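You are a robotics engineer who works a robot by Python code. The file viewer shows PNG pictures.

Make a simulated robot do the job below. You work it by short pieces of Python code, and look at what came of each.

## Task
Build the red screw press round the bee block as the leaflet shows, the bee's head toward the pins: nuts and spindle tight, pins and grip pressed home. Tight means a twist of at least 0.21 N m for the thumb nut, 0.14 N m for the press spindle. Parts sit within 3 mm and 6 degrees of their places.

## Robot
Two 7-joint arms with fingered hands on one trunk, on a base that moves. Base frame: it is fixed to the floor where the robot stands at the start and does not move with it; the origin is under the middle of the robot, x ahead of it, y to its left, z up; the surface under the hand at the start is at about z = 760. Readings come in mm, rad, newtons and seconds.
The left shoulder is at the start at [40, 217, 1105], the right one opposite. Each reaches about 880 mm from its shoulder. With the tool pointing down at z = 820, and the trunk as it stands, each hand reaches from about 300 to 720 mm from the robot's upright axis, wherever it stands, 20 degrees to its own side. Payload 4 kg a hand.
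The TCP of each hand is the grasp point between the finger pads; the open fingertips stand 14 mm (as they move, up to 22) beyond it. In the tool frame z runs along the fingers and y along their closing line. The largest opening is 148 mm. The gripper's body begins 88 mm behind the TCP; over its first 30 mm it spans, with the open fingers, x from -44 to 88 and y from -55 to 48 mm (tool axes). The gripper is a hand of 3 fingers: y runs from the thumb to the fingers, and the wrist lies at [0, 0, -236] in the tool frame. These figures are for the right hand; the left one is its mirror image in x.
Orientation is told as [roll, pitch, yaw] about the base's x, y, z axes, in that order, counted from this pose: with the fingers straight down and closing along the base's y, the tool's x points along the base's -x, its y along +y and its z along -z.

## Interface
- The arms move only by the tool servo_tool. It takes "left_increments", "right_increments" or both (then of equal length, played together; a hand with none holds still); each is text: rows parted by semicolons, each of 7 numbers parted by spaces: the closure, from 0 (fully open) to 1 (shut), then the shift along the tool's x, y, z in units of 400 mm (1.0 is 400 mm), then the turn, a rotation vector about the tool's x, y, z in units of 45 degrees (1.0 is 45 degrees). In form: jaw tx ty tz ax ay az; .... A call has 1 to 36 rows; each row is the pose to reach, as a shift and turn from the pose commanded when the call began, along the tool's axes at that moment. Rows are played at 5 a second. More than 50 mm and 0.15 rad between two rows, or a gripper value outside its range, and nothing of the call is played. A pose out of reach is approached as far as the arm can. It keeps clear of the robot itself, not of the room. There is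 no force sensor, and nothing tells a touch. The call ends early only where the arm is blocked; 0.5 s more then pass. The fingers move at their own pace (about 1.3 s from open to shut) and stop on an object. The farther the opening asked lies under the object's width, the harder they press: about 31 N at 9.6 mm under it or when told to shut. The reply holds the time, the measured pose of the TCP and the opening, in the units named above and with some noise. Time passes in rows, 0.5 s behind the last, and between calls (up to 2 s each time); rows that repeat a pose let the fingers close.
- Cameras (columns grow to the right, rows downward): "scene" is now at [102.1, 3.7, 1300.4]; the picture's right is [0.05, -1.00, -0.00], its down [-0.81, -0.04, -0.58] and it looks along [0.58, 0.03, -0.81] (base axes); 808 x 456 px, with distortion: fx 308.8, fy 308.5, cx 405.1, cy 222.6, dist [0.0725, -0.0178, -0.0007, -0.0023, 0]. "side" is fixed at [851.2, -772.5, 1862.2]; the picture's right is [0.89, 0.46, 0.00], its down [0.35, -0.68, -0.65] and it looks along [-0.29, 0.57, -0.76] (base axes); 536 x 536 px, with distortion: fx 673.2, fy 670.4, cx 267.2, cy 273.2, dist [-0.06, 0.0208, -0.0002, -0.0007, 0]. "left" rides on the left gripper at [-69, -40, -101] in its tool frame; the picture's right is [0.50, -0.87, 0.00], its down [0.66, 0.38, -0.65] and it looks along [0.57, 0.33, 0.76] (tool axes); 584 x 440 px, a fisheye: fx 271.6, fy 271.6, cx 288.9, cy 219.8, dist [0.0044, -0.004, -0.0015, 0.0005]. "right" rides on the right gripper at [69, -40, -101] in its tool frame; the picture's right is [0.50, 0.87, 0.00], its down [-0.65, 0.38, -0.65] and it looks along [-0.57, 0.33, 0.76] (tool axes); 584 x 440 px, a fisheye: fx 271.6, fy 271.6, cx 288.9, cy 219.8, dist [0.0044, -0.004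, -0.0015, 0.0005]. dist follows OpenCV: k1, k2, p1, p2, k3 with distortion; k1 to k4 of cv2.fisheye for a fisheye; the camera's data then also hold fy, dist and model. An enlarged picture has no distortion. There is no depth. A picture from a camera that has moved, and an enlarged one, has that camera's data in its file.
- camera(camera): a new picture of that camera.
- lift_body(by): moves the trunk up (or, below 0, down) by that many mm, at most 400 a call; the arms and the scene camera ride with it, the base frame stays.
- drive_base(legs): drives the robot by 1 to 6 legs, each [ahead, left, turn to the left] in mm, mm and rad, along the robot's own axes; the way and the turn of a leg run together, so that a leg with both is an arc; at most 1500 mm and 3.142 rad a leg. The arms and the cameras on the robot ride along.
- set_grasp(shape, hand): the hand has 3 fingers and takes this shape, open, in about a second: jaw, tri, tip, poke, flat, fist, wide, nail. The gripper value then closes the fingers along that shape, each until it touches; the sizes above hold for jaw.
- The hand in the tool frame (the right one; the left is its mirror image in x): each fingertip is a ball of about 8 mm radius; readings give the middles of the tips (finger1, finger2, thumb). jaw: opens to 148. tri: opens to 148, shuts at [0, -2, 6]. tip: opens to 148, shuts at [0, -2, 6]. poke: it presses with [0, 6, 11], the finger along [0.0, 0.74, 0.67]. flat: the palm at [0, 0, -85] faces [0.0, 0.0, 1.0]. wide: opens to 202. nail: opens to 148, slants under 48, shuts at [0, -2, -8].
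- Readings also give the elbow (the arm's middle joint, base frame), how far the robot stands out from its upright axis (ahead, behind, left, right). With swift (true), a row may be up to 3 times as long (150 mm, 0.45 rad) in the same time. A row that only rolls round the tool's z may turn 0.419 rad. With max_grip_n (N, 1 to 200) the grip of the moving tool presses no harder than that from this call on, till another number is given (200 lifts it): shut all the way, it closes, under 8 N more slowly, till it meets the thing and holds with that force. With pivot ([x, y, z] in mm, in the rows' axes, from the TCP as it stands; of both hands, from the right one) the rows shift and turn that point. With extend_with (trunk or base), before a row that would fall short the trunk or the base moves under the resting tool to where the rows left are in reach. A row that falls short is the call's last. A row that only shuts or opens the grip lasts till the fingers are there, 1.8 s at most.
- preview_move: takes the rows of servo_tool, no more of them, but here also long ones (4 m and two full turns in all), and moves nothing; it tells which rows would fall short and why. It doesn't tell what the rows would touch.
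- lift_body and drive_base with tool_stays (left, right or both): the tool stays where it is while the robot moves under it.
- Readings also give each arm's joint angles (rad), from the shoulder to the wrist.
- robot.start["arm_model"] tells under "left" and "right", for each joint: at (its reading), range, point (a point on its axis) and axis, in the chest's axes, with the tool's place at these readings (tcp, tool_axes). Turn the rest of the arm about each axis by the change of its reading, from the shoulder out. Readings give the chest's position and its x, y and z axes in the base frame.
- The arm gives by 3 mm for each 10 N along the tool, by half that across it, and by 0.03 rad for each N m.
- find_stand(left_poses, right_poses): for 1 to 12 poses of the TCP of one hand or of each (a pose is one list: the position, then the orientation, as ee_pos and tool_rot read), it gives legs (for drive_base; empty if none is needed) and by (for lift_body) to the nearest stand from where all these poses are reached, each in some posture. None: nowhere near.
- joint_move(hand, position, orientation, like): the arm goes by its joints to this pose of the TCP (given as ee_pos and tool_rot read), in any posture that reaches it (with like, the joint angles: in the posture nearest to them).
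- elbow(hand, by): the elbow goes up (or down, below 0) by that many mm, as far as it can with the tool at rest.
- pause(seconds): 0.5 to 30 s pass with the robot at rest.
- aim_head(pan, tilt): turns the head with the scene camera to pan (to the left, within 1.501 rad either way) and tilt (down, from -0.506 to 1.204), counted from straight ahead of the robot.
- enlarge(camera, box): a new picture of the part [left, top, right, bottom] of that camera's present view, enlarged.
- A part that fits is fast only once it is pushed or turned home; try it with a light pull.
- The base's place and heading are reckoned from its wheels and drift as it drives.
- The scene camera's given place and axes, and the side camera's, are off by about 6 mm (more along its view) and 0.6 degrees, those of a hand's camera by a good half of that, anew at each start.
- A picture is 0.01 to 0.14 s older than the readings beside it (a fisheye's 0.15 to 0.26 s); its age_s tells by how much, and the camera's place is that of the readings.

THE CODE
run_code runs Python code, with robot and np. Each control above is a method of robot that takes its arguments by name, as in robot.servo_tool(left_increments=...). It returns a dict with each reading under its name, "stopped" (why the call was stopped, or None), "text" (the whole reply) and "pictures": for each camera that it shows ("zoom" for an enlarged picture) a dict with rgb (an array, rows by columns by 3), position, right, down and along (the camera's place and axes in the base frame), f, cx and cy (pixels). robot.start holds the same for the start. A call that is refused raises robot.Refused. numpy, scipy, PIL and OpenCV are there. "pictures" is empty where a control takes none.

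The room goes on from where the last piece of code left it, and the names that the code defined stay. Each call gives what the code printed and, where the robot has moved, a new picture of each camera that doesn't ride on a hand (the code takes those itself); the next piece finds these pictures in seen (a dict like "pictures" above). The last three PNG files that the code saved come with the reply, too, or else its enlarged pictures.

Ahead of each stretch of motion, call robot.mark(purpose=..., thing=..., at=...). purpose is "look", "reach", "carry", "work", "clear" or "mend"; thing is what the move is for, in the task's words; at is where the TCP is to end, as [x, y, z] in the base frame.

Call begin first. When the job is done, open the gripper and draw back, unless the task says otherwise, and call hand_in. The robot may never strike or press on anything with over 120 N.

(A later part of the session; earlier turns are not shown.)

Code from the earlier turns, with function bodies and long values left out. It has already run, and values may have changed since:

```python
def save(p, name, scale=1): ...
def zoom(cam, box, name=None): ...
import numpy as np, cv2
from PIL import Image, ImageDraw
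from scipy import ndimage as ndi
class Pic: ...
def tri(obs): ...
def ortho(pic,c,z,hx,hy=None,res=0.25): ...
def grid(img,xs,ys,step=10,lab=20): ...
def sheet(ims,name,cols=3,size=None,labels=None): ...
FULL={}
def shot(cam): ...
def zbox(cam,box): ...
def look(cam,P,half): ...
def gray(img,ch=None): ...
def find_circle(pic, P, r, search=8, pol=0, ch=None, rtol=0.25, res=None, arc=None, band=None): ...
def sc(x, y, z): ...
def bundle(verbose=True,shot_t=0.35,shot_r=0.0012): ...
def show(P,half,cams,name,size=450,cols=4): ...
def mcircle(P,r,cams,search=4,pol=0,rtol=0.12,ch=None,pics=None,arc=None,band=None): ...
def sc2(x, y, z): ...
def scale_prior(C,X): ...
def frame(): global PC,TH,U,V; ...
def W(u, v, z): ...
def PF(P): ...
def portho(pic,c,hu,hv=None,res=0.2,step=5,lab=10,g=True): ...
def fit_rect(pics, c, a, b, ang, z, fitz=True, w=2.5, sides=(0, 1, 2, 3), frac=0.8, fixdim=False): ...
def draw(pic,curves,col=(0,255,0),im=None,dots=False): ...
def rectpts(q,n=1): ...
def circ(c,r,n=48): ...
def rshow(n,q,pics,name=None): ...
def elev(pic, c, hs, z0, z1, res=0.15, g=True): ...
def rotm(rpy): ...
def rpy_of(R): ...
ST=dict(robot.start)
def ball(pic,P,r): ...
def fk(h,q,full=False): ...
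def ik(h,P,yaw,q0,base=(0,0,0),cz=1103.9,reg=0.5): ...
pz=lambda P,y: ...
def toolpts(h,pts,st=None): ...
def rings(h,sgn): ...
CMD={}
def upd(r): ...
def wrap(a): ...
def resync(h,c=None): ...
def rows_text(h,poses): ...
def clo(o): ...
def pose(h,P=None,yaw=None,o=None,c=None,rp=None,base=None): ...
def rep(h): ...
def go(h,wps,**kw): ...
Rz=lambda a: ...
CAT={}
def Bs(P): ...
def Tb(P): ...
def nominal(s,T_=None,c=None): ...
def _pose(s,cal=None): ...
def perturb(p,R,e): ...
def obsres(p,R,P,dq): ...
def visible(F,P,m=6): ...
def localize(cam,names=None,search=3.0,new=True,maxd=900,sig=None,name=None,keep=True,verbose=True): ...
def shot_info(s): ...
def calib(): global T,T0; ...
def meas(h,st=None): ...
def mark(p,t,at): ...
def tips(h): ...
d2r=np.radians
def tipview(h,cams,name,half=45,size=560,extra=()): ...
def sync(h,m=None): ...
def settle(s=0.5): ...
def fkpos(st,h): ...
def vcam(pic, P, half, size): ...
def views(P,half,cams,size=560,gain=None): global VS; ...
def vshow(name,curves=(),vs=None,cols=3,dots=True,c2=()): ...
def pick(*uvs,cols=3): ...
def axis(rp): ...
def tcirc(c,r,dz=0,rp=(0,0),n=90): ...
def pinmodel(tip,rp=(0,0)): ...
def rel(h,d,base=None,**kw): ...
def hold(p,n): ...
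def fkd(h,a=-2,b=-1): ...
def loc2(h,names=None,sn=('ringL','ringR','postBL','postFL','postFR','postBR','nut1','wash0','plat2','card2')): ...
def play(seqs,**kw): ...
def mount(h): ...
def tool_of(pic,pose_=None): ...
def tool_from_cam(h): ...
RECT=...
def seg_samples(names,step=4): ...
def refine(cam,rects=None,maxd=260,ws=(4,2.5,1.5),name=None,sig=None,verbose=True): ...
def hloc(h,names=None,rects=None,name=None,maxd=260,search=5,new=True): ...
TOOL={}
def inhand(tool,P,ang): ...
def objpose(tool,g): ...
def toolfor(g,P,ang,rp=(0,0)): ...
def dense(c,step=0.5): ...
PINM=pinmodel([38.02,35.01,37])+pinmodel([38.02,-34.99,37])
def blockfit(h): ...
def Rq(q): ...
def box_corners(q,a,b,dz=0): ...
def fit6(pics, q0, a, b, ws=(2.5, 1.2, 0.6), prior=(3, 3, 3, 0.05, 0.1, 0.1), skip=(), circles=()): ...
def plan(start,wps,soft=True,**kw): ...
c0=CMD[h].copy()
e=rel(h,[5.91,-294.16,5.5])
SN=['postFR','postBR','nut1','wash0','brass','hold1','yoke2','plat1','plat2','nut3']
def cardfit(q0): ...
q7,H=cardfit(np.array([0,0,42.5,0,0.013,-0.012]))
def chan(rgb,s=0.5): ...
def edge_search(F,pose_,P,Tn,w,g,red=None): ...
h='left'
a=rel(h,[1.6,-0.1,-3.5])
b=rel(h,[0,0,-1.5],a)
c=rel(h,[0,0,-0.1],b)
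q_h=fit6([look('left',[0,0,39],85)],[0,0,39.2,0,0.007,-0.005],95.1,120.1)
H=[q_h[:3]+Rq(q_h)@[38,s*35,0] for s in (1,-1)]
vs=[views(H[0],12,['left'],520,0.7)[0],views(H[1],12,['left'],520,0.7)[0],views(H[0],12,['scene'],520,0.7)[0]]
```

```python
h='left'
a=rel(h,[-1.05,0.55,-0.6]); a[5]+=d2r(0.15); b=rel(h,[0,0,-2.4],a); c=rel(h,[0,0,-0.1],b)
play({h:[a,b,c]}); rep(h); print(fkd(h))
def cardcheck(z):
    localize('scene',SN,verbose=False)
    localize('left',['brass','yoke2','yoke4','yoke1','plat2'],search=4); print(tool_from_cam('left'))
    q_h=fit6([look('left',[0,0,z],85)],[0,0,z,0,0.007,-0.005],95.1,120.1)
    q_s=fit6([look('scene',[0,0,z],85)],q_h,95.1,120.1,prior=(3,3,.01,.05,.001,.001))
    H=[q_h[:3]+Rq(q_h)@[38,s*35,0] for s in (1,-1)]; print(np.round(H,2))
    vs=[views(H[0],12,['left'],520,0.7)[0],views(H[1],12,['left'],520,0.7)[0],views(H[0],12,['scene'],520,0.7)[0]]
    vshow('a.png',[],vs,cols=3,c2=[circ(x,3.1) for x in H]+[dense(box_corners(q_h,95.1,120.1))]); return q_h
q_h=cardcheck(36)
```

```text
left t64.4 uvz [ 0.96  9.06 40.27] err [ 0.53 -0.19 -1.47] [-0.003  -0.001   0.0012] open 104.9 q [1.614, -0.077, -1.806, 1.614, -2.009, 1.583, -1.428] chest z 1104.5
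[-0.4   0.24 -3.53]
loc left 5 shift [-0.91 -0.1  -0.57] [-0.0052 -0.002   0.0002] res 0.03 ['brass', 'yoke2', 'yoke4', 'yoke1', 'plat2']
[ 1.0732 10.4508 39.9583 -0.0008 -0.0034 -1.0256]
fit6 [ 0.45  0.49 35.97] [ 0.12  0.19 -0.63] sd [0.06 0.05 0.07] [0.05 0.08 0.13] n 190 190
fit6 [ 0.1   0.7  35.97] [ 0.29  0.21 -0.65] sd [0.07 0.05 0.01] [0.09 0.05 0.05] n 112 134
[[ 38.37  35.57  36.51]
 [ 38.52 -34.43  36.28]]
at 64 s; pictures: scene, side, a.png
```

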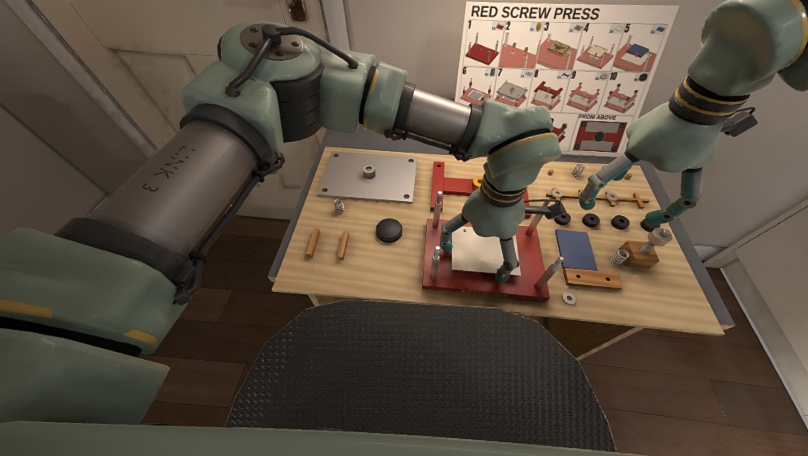

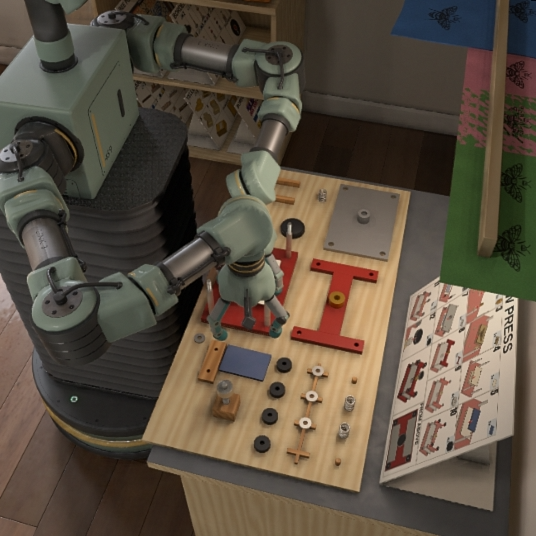

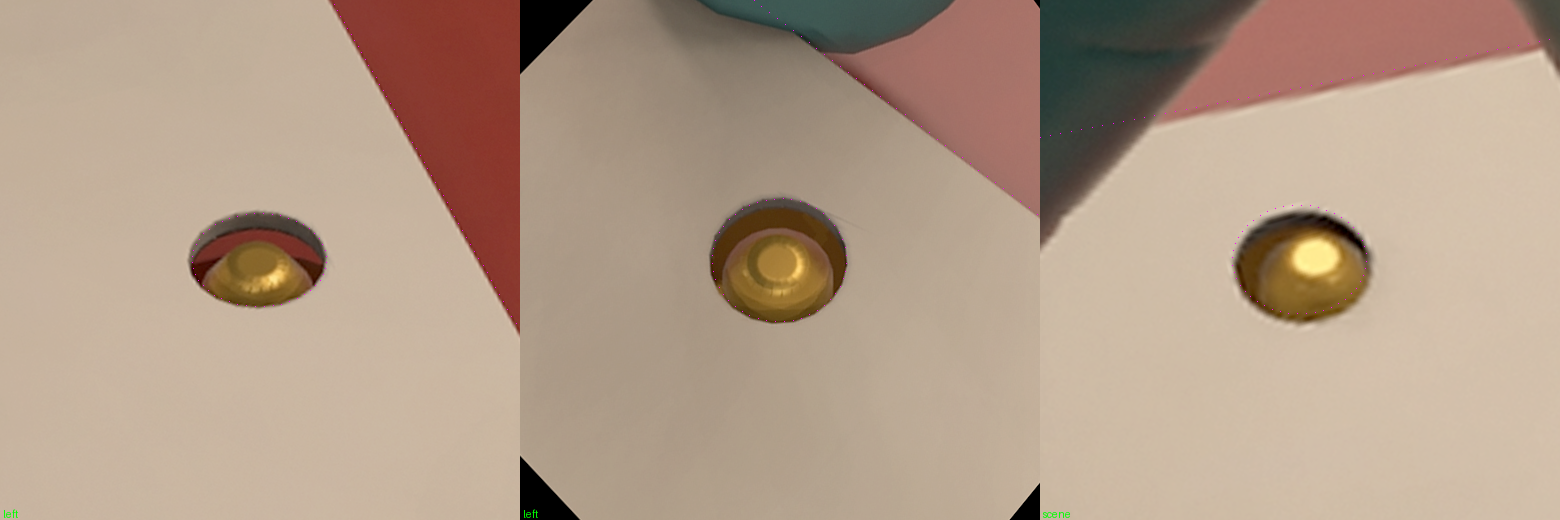

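```python
h='left'
a=rel(h,[-0.15,-0.4,-2]); b=rel(h,[0,0,-2.1],a); c=rel(h,[0,0,-0.1],b)
play({h:[a,b,c]}); rep(h); print(fkd(h))
q_h=cardcheck(32)
```

```text
left t65.3 uvz [ 0.81  7.55 37.57] err [ 0.53 -1.3   0.03] [-0.003  -0.001   0.0012] open 104.9 q [1.607, -0.079, -1.812, 1.611, -2.012, 1.578, -1.426] chest z 1104.5
[-0.53  0.19 -4.3 ]
loc left 5 shift [-0.04 -0.65 -0.62] [-0.0001 -0.0017 -0.001 ] res 0.03 ['brass', 'yoke2', 'yoke4', 'yoke1', 'plat2']
[ 1.4308  9.6121 35.9774 -0.0009 -0.0006 -1.0265]
fit6 [ 0.7  -0.26 32.28] [ 0.11 -0.02 -0.19] sd [0.06 0.05 0.07] [0.05 0.08 0.13] n 189 189
fit6 [ 0.57 -0.27 32.28] [ 0.32 -0.01 -0.2 ] sd [0.07 0.04 0.01] [0.07 0.05 0.05] n 128 134
[[ 38.63  34.81  32.39]
 [ 38.77 -35.19  32.42]]
at 65 s; pictures: scene, side, a.png
```

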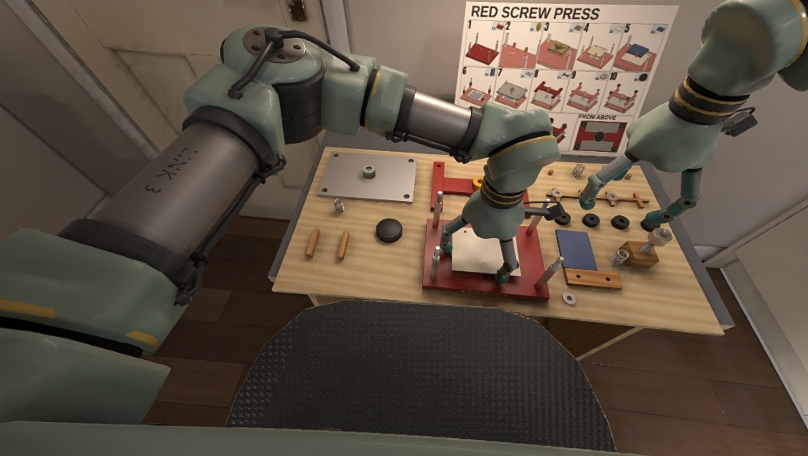

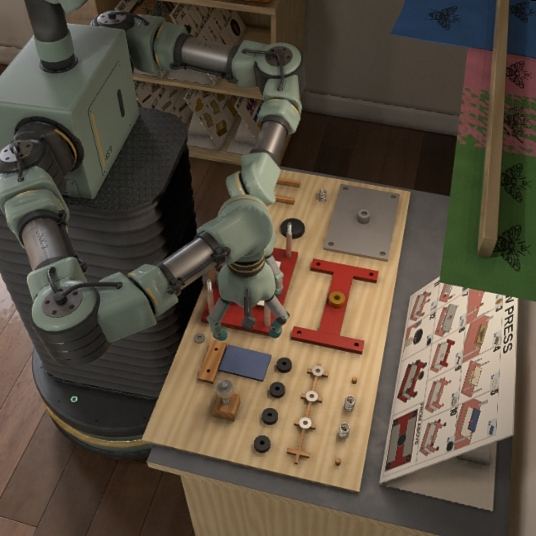

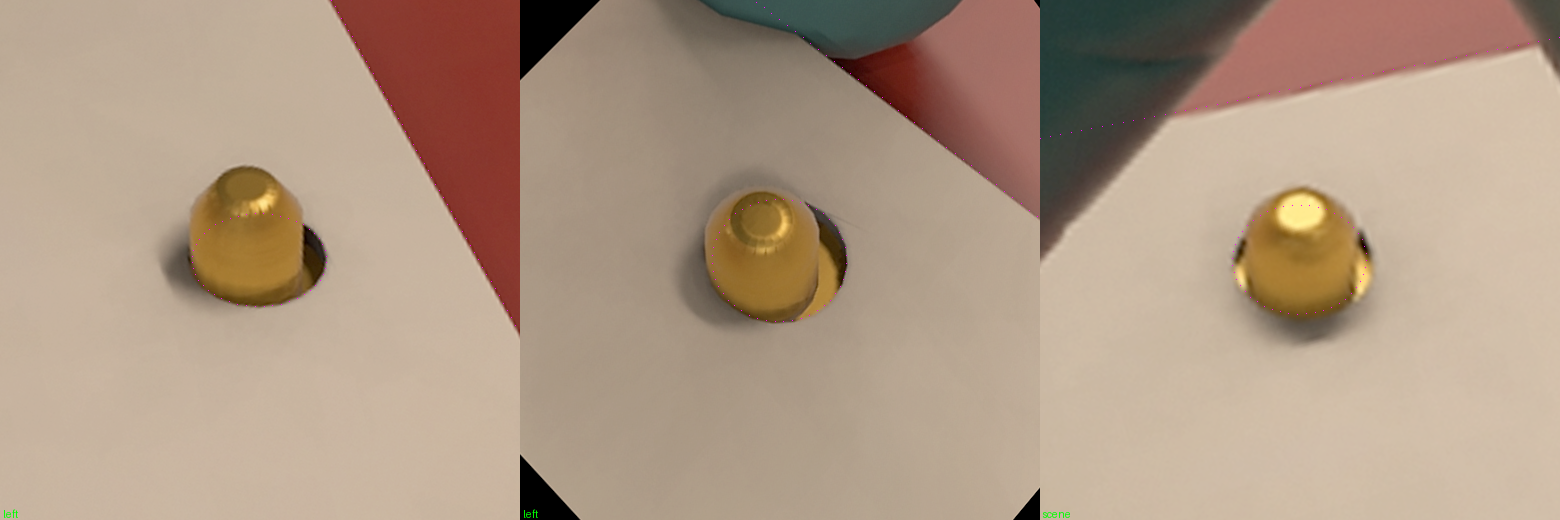

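```python
shot('scene'); z=zbox('scene',[455,80,499,112]); print(z.f,z.rgb.shape)
Z6=z; im=Image.fromarray(z.rgb); im.resize((im.width*2,im.height*2),Image.LANCZOS).save('a.png')
```

```text
4491.1 (455, 808, 3)
at 65 s; pictures: a.png
```

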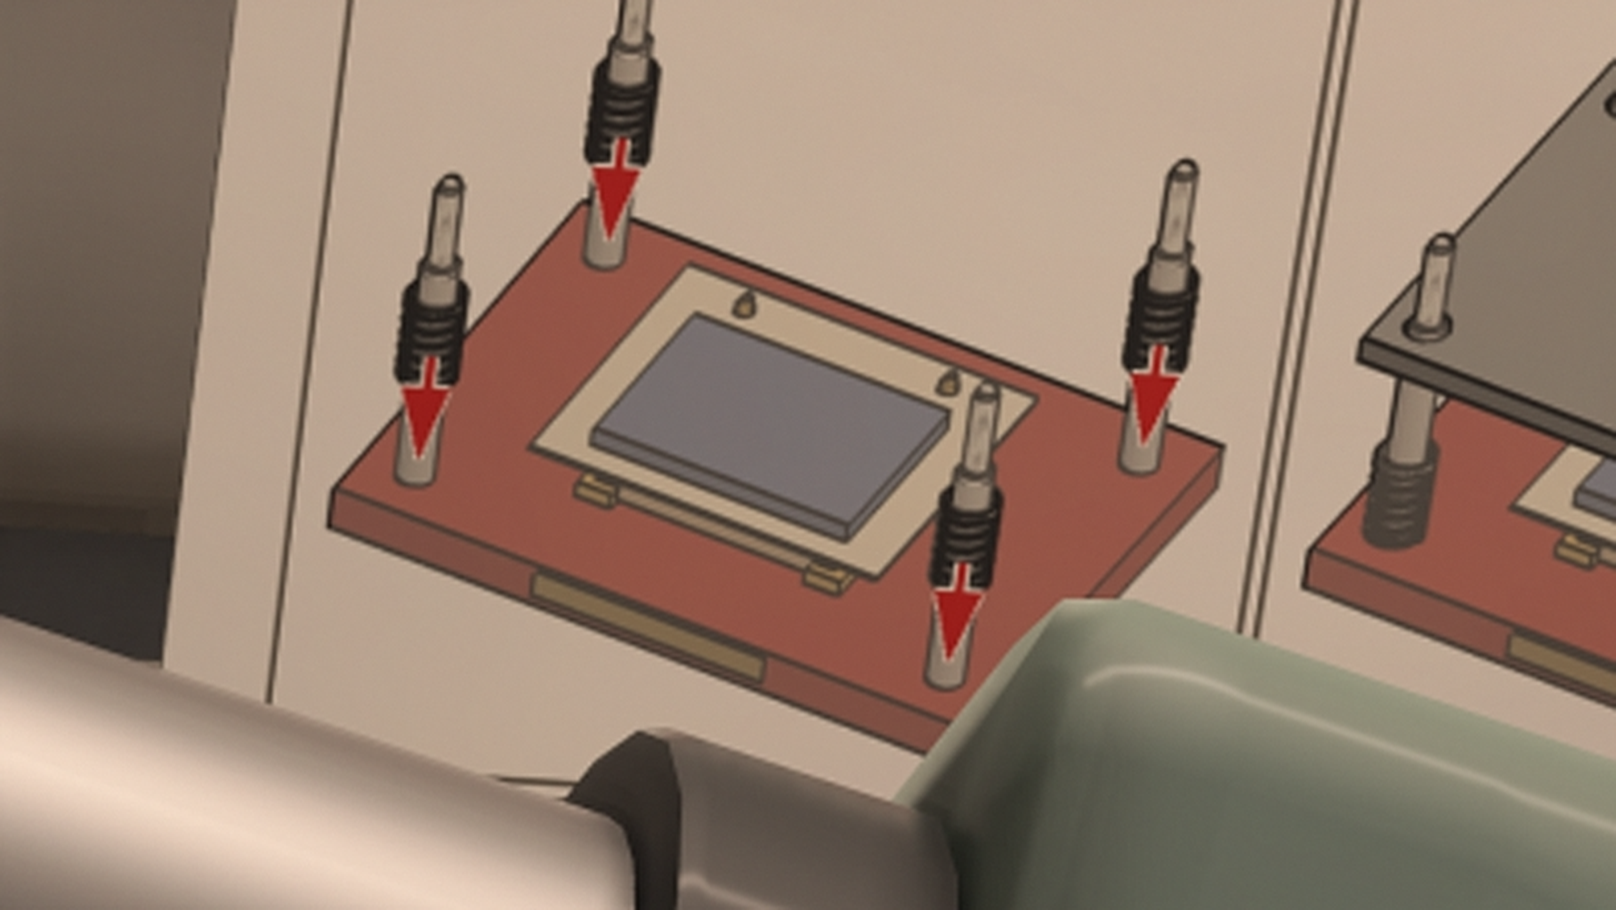

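```python
Hm=cv2.getPerspectiveTransform(np.float32([(690,264),(1038,399),(530,446),(878,579)]),np.float32([(47.5,60),(47.5,-60),(-47.5,60),(-47.5,-60)]))
print(cv2.perspectiveTransform(np.float32([[(591,445),(846,540),(947,428),(744,311),(948,389)]]),Hm))
```

```text
[[[-37.958   44.5991]
  [-36.931  -42.7267]
  [ 22.3638 -43.1403]
  [ 37.3772  35.6411]
  [ 37.7727 -34.4684]]]
at 65 s; pictures: none, as the robot has not moved
```

```python
h='left'
mark('clear','card',[1,9,150])
play({h:[pose(h,o=122)]},max_grip_n=6)
CMD[h][:3]=[1.4,9.6,36]
sl=plan(CMD[h],[pose(h,[1.4,9.6,152],o=122),pose(h,[90.7,296.5,152],d2r(-45),o=40),pose(h,[90.7,296.5,62],d2r(-45),o=32)],rnd=40)
hr='right'; CMD[hr][:3]=[46.0,-185.1,151.7]; CMD[hr][5]=1.3549
sr=plan(CMD[hr],[pose(hr,[45.9,-185.5,30],d2r(77.4),o=80)],v=30)
mark('reach','blue pad',[45.9,-185.5,14.5])
play({'left':sl,'right':[CMD[hr].copy()]*(len(sl)-len(sr))+sr}); rep('left'); rep('right')
CAT['pinL']['P'][2]=37
hloc(hr,name='b.png')
localize('scene',['postFR','postFL','postBL','wash0','brass','yoke2','plat2'],verbose=False)
pics=[look(k,[0,0,32],85) for k in ['scene','side']]
qc=fit6(pics,[0.6,-0.3,32,0,0,0],95.1,120.1); RECT['card']=np.array([qc[0],qc[1],qc[3],95.1,120.1,qc[2]])
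tipview(hr,['right','scene','side'],'a.png',70,extra=[rectpts(RECT['pad'])])
```

```text
left t69.9 uvz [ 91.03 295.36  60.87] err [ 0.33 -1.14 -1.13] [-0.001   0.002  -0.0007] open 30.3 q [1.698, 0.593, -1.878, 1.728, -1.967, 1.573, -1.758] chest z 1104.4
right t69.9 uvz [  45.99 -186.77   28.97] err [ 0.09 -1.27 -1.03] [ 0.007  0.003 -0.002] open 80.0 q [1.461, 1.033, -1.649, 1.96, -2.218, 1.726, 0.677] chest z 1104.4
edges right 93 of 211 circles 6 shift [ 0.65 -0.95  0.72] [-0.0002  0.0007 -0.0009] sd [0.14 0.11 0.11] {'pad3': -0.28, 'holder3': -0.32, 'base1': 0.11, 'sholder3': 0.0, 'pad1': 0.22}
right tool [  44.303 -186.023   29.009    0.006    0.002    1.347] tool-cmd [-1.597 -0.523 -0.991  0.006  0.002 -0.004]
fit6 [ 0.78 -0.34 32.03] [ 0.17  0.06 -0.07] sd [0.04 0.03 0.06] [0.04 0.06 0.07] n 285 307
at 70 s; pictures: scene, side, b.png, a.png
```

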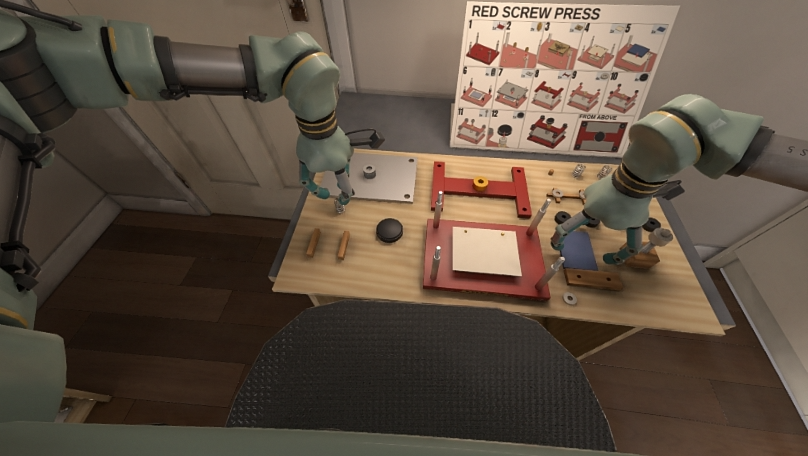

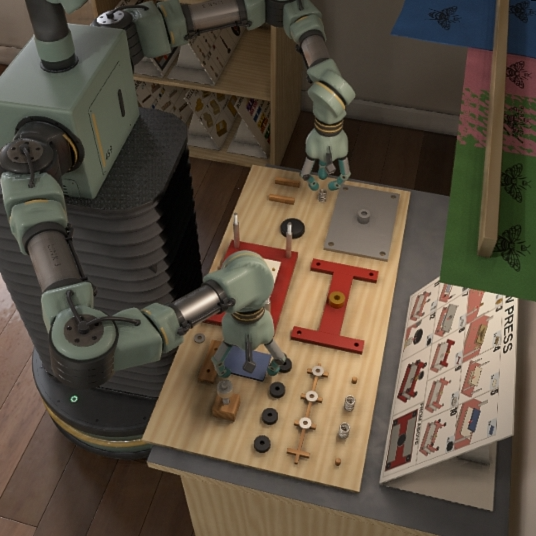

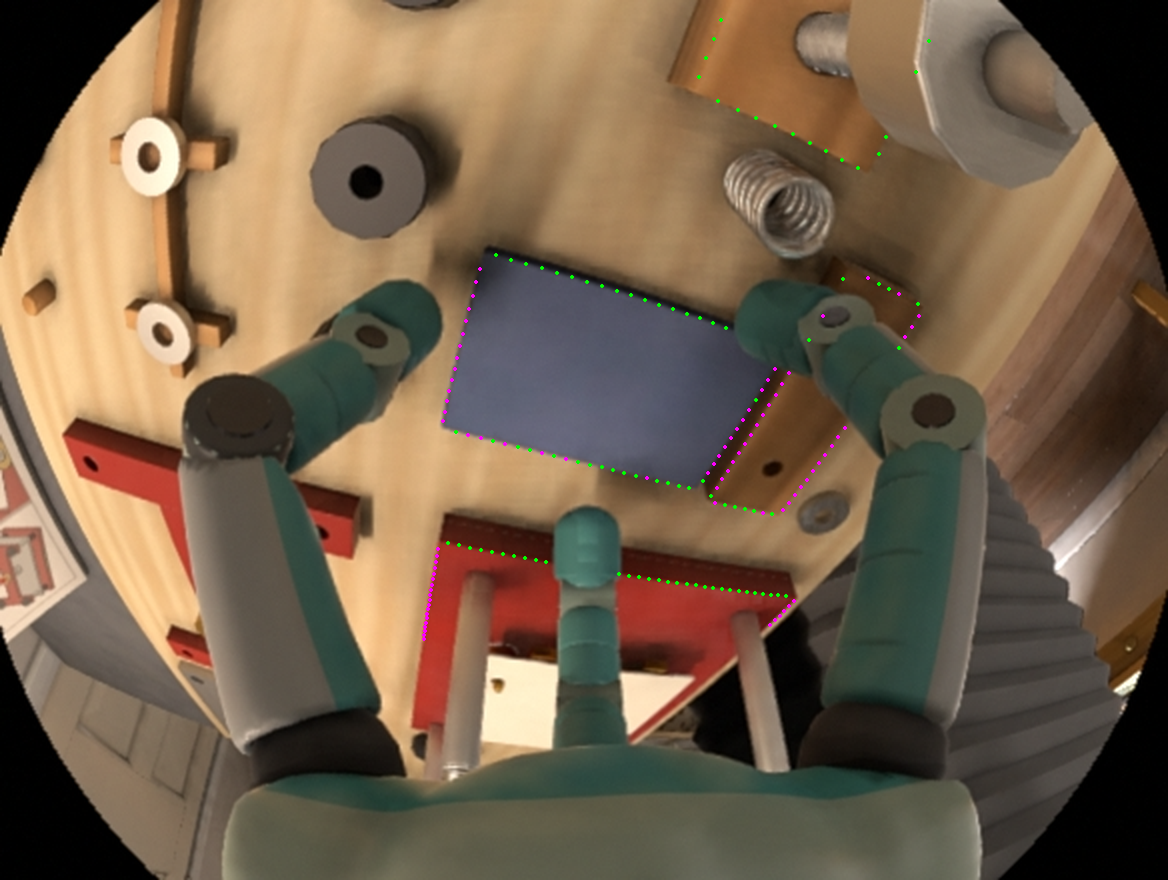

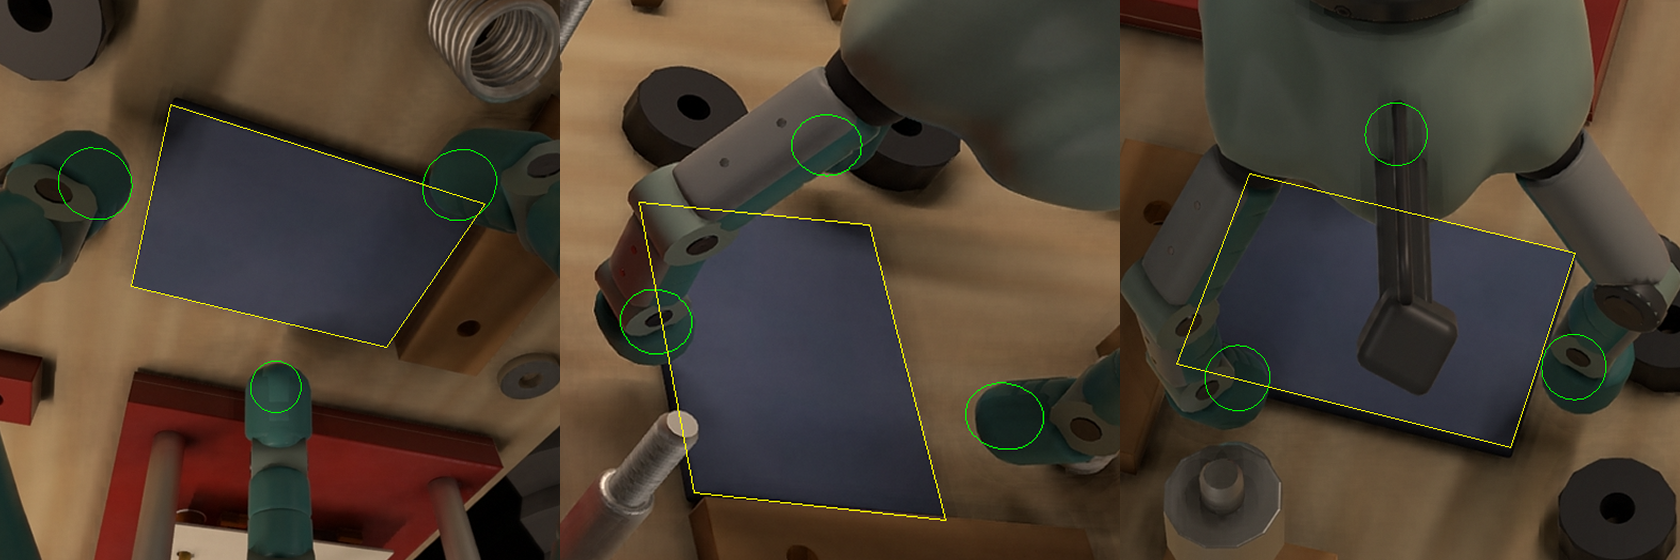

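```python
h='right'; sync(h,TOOL[h])
b=pose(h,[45.9,-185.5,14.6],o=78)
go(h,[pose(h,[45.9,-185.5,23],base=b),b],v=8,rnd=3,acc=0.6)
hloc(h,['nut1','nut2','wash1','wash2','hold1','yoke1','wash0']); print(ST['right_fingertips'])
localize('scene',['postFR','postFL','postBL','wash0','brass','yoke2','plat2'],verbose=False)
tipview(h,['right','scene','side'],'a.png',62,extra=[rectpts(RECT['pad'])])
```

```text
right t71.2 uvz [  45.94 -185.63   14.47] err [ 0.04 -0.13 -0.13] [ 0.005  0.003 -0.005] open 77.7 q [1.431, 1.025, -1.651, 1.944, -2.231, 1.696, 0.688] chest z 1104.3
edges right 96 of 242 circles 4 shift [0.54 0.54 0.32] [ 0.0019 -0.     -0.0007] sd [0.16 0.15 0.14] {'pad3': -0.22, 'base1': 0.05, 'card1': 0.23, 'sholder3': 0.07, 'pad1': 0.15}
right tool [  46.667 -184.874   14.9      0.006    0.001    1.348] tool-cmd [ 0.767  0.626  0.3    0.006  0.001 -0.003]
[[40.0, 22.6, 5.9], [-40.3, 23.0, 6.2], [0.5, -47.0, 5.9]]
at 71 s; pictures: scene, side, a.png
```

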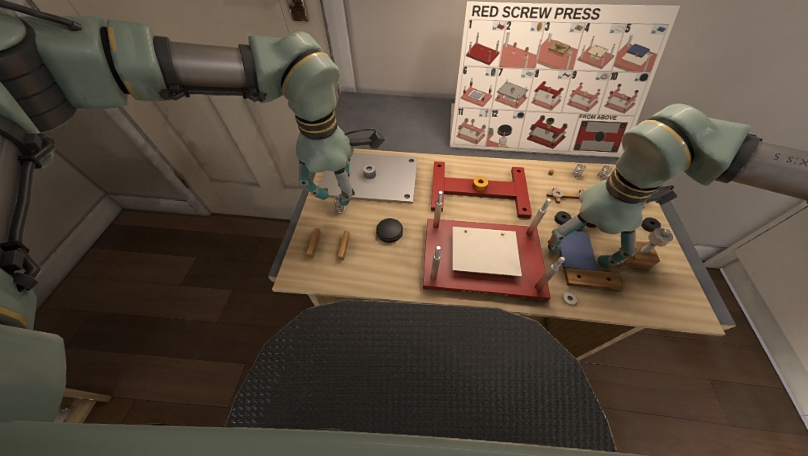

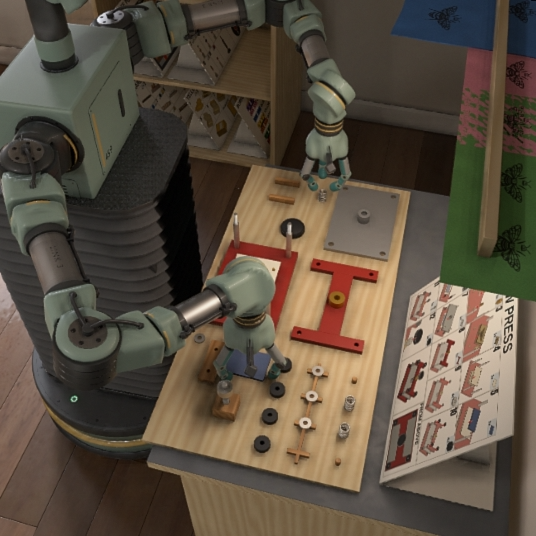

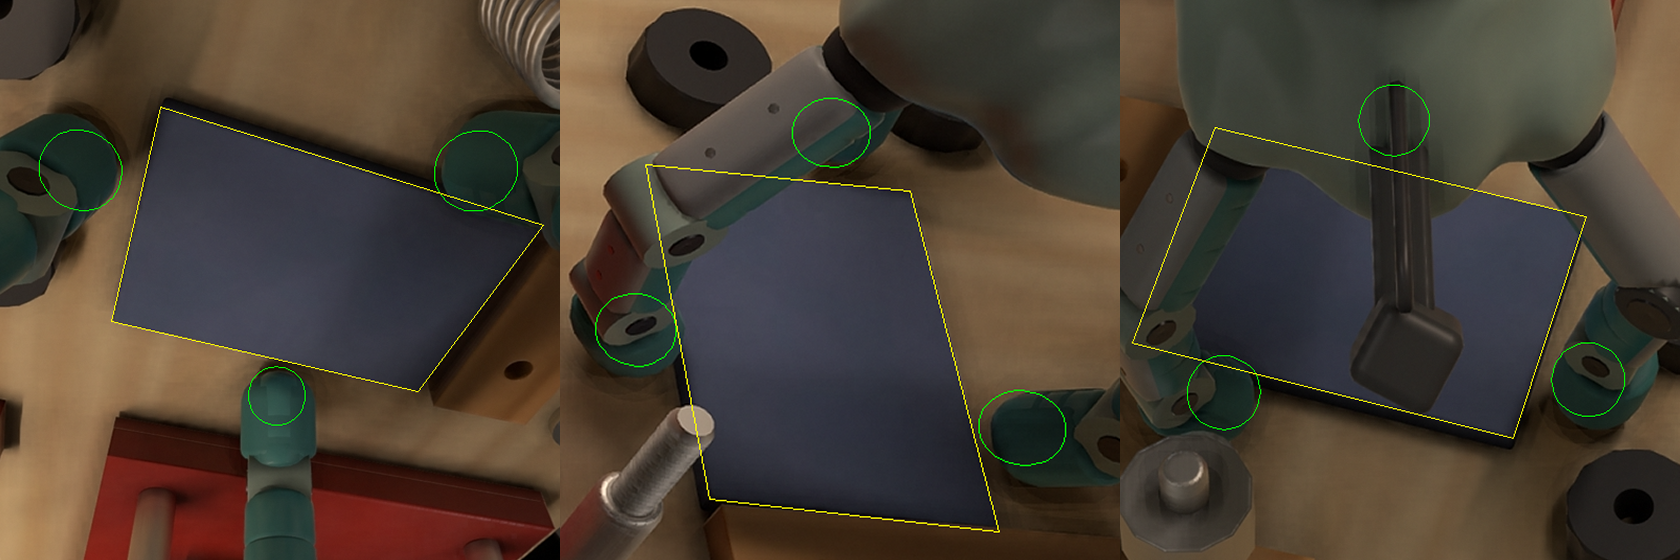

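```python
h='right'
a=rel(h,[-0.5,-0.4,-0.8]); b=pose(h,c=1,base=a)
play({h:[a,b,b]},max_grip_n=4); rep(h); print(ST['right_fingertips'])
pad=RECT.pop('pad')
mark('carry','blue pad',[-12,-9,46])
go(h,[rel(h,[0.5,0,20])],v=8,acc=0.5); print(ST['right_fingertips'])
hloc(h,['nut1','nut2','wash1','wash2','hold1','yoke1','wash0'])
localize('scene',['postFR','postFL','postBL','wash0','brass','yoke2','plat2'],verbose=False)
pics=[look(k,[36,-181,25],65) for k in ['right','scene','side']]
qp=fit6(pics,[36.5,-181.2,25.5,pad[2],0,0],87.7,59.6,ws=(4,2,1,0.6))
views([36,-181,25],62,['right','scene','side']); vshow('a.png',[box_corners(qp,87.7,59.6)],dots=False)
```

```text
right t72.7 uvz [  45.82 -185.71   14.27] err [0.42 0.19 0.47] [ 0.005  0.003 -0.003] open 64.8 q [1.429, 1.025, -1.651, 1.944, -2.231, 1.696, 0.688] chest z 1104.4
[[34.6, 18.9, 6.3], [-35.4, 20.4, 6.0], [0.2, -40.1, 6.0]]
right t74.1 uvz [  47.98 -187.45   34.57] err [ 2.08 -1.55  0.77] [ 0.003  0.002 -0.005] open 58.5 q [1.473, 1.033, -1.642, 1.955, -2.213, 1.74, 0.665] chest z 1104.3
[[32.5, 18.3, 5.9], [-32.4, 16.6, 5.4], [0.1, -34.5, 5.5]]
edges right 63 of 168 circles 4 shift [-0.69 -1.11 -1.21] [ 0.0054 -0.0003 -0.    ] sd [0.19 0.18 0.15] {'holder3': -0.29, 'base1': 0.03, 'card1': 0.23, 'sholder3': 0.23}
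right tool [  46.818 -186.361   33.793    0.006   -0.004    1.347] tool-cmd [ 0.918 -0.461 -0.007  0.006 -0.004 -0.004]
fit6 [  37.52 -182.57   22.21] [-1.21  3.55  0.8 ] sd [0.09 0.09 0.13] [0.15 0.21 0.2 ] n 80 122
at 76 s; pictures: scene, side, a.png
```

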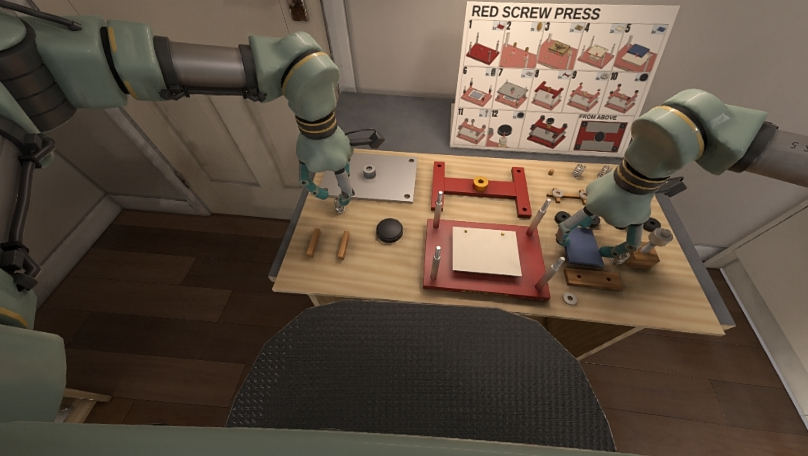

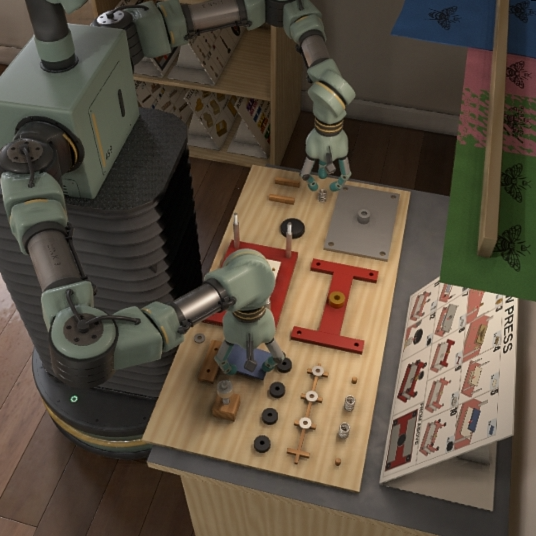

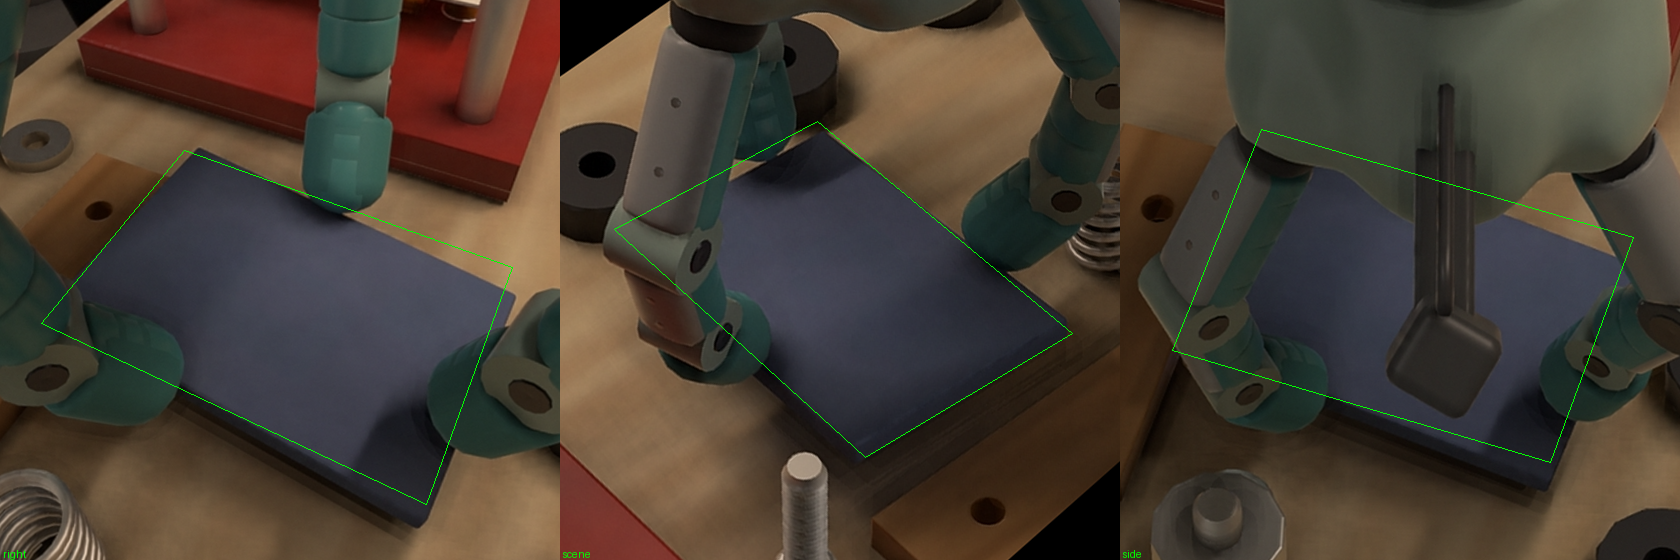

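```python
h='right'
r=robot.camera(camera='right'); print(r['text'])
hloc(h,['nut1','nut2','wash1','wash2','hold1','yoke1','wash0'])
localize('scene',['postFR','postFL','postBL','wash0','brass','yoke2','plat2'],verbose=False); shot('side')
views([38,-181,15],62,['right','scene','side'],gain=0.7); vshow('a.png',[rectpts(pad)],dots=False)
save({'rgb':FULL['right'].rgb},'b.png',2)
```

```text
taken
edges right 72 of 169 circles 4 shift [-0.62 -0.8  -0.74] [0.0021 0.0005 0.0001] sd [0.18 0.18 0.15] {'holder3': -0.31, 'base1': 0.06, 'card1': 0.29, 'sholder3': -0.06, 'holder1': -0.03}
right tool [  46.65  -186.112   33.598    0.006   -0.       1.347] tool-cmd [ 0.75  -0.212 -0.202  0.006 -0.    -0.003]
at 79 s; pictures: a.png, b.png
```

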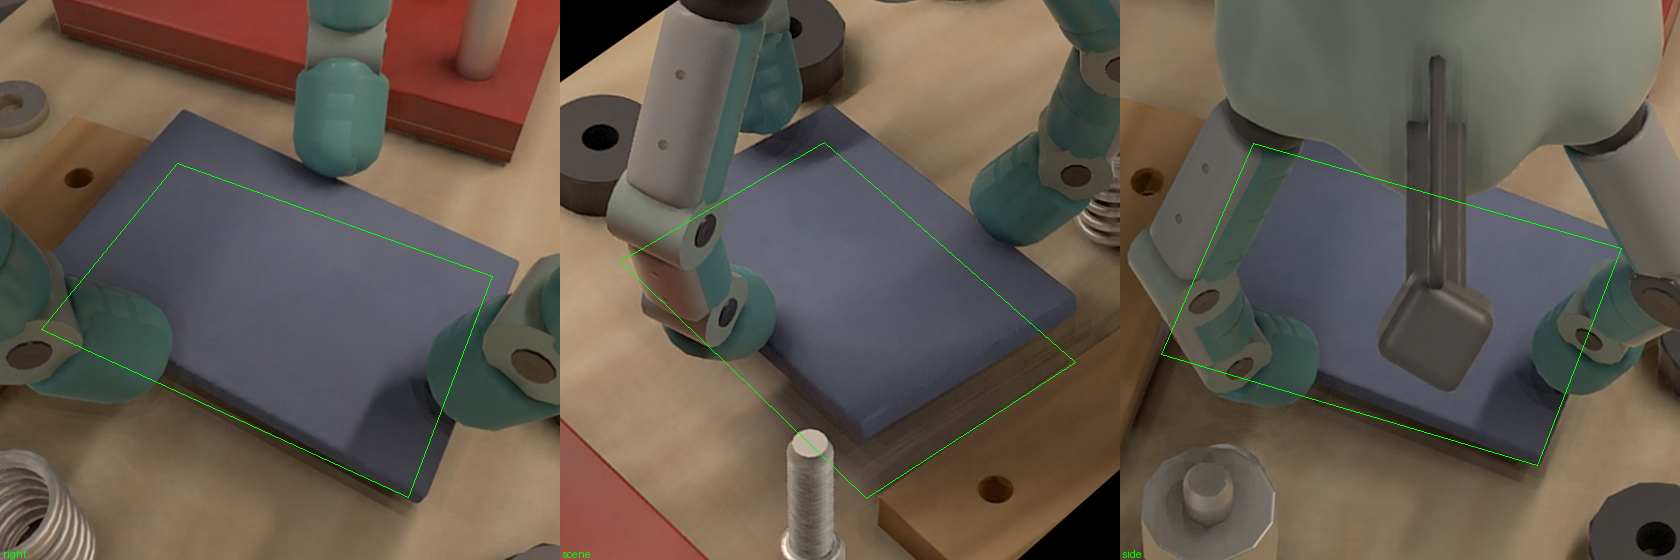

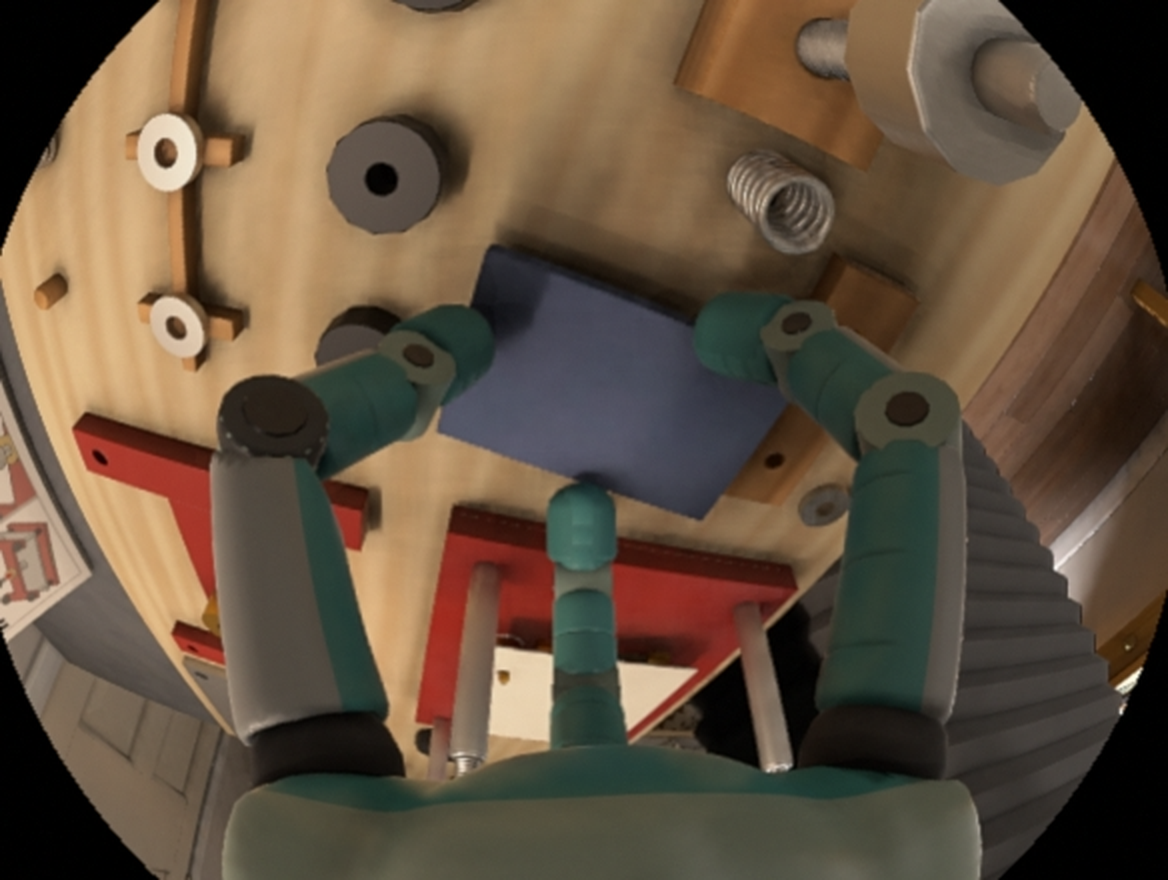

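```python
h='right'
mark('mend','blue pad',[46,-185.5,19])
a=rel(h,[0,0,-6]); b=rel(h,[0,0,-11]); c=rel(h,[0,0,-14]); d=pose(h,o=82,base=c)
play({h:[a,b,c,d,d]}); rep(h); print(ST['right_fingertips'])
hloc(h,['nut1','nut2','wash1','wash2','hold1','yoke1','wash0'])
localize('scene',['postFR','postFL','postBL','wash0','brass','yoke2','plat2'],verbose=False)
pics=[look(k,[36,-181,5],65) for k in ['right','scene','side']]
qp=fit6(pics,[37,-181.5,5.5,pad[2],0,0],87.7,59.6,ws=(5,3,1.5,0.6),prior=(5,5,1,.1,.02,.02))
views([36,-181,5],62,['right','scene','side'],gain=0.7); vshow('a.png',[box_corners(qp,87.7,59.6)],dots=False)
Lp=meas('left')[:3]
try:
    p=look('right',Lp,50); Image.fromarray(p.rgb).save('b.png')
except Exception as ex: print(ex)
```

```text
right t80.8 uvz [  47.55 -186.22   21.37] err [ 1.65 -0.32  1.57] [ 0.007  0.005 -0.003] open 81.1 q [1.438, 1.028, -1.646, 1.95, -2.227, 1.71, 0.682] chest z 1104.3
[[42.2, 24.9, 5.9], [-41.6, 24.1, 4.9], [0.7, -49.3, 6.4]]
edges right 59 of 177 circles 4 shift [-0.57  0.1  -0.48] [0.0021 0.0015 0.0008] sd [0.16 0.15 0.14] {'base1': 0.04, 'sholder3': 0.02}
right tool [  45.668 -185.197   19.581    0.006    0.001    1.348] tool-cmd [-0.232  0.703 -0.219  0.006  0.001 -0.003]
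fit6 [  37.21 -182.12    5.64] [-3.37 -0.22  0.03] sd [0.05 0.03 0.05] [0.07 0.09 0.09] n 267 308
at 81 s; pictures: scene, side, a.png, b.png
```

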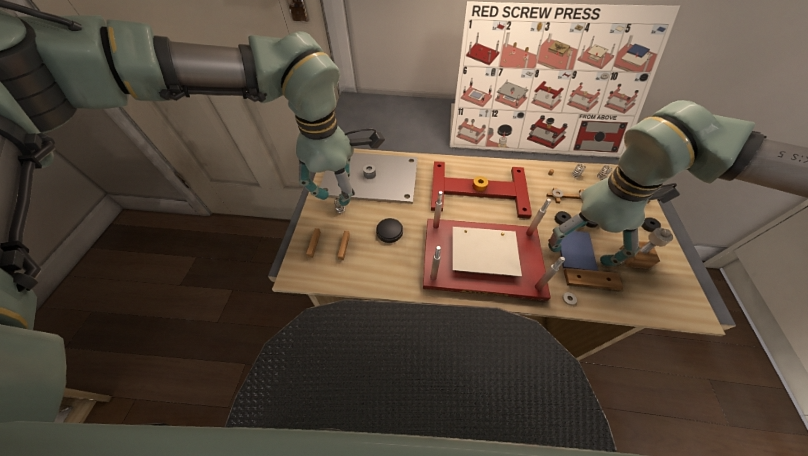

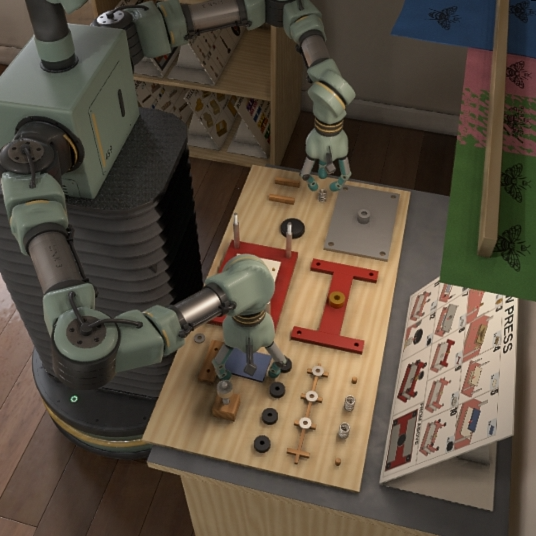

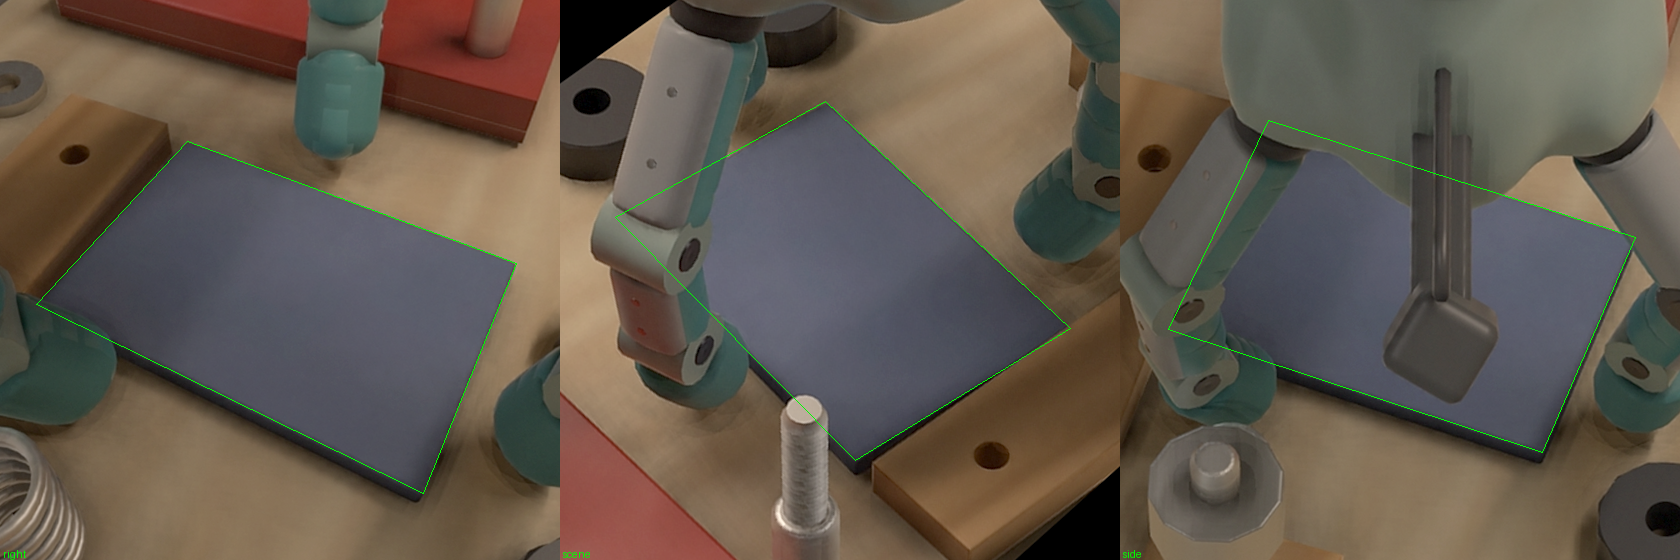

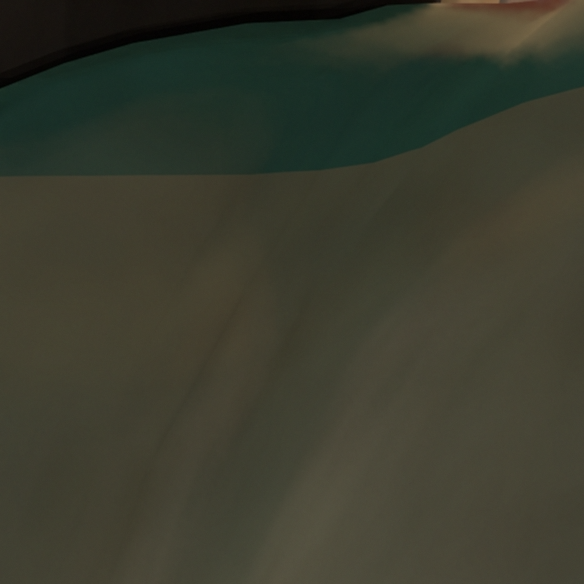

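```python
h='right'; m=TOOL[h]; Tt=m[:3]+np.array(ST[h+'_fingertips'])@rotm(m[3:]).T; print(Tt)
vs=[]
for t in Tt:
    for c in ['right','scene','side']:
        vs.append(views(t,20,[c],400,0.7)[0])
FV=vs
sheet([draw(v,[ball(v,Tt[i//3],8)],dots=True) for i,v in enumerate(vs)],'a.png',3)
```

```text
[[  12.0053 -220.834    13.879 ]
 [  31.3474 -139.2917   14.7833]
 [  93.5481 -196.7943   12.8793]]
at 81 s; pictures: a.png
```

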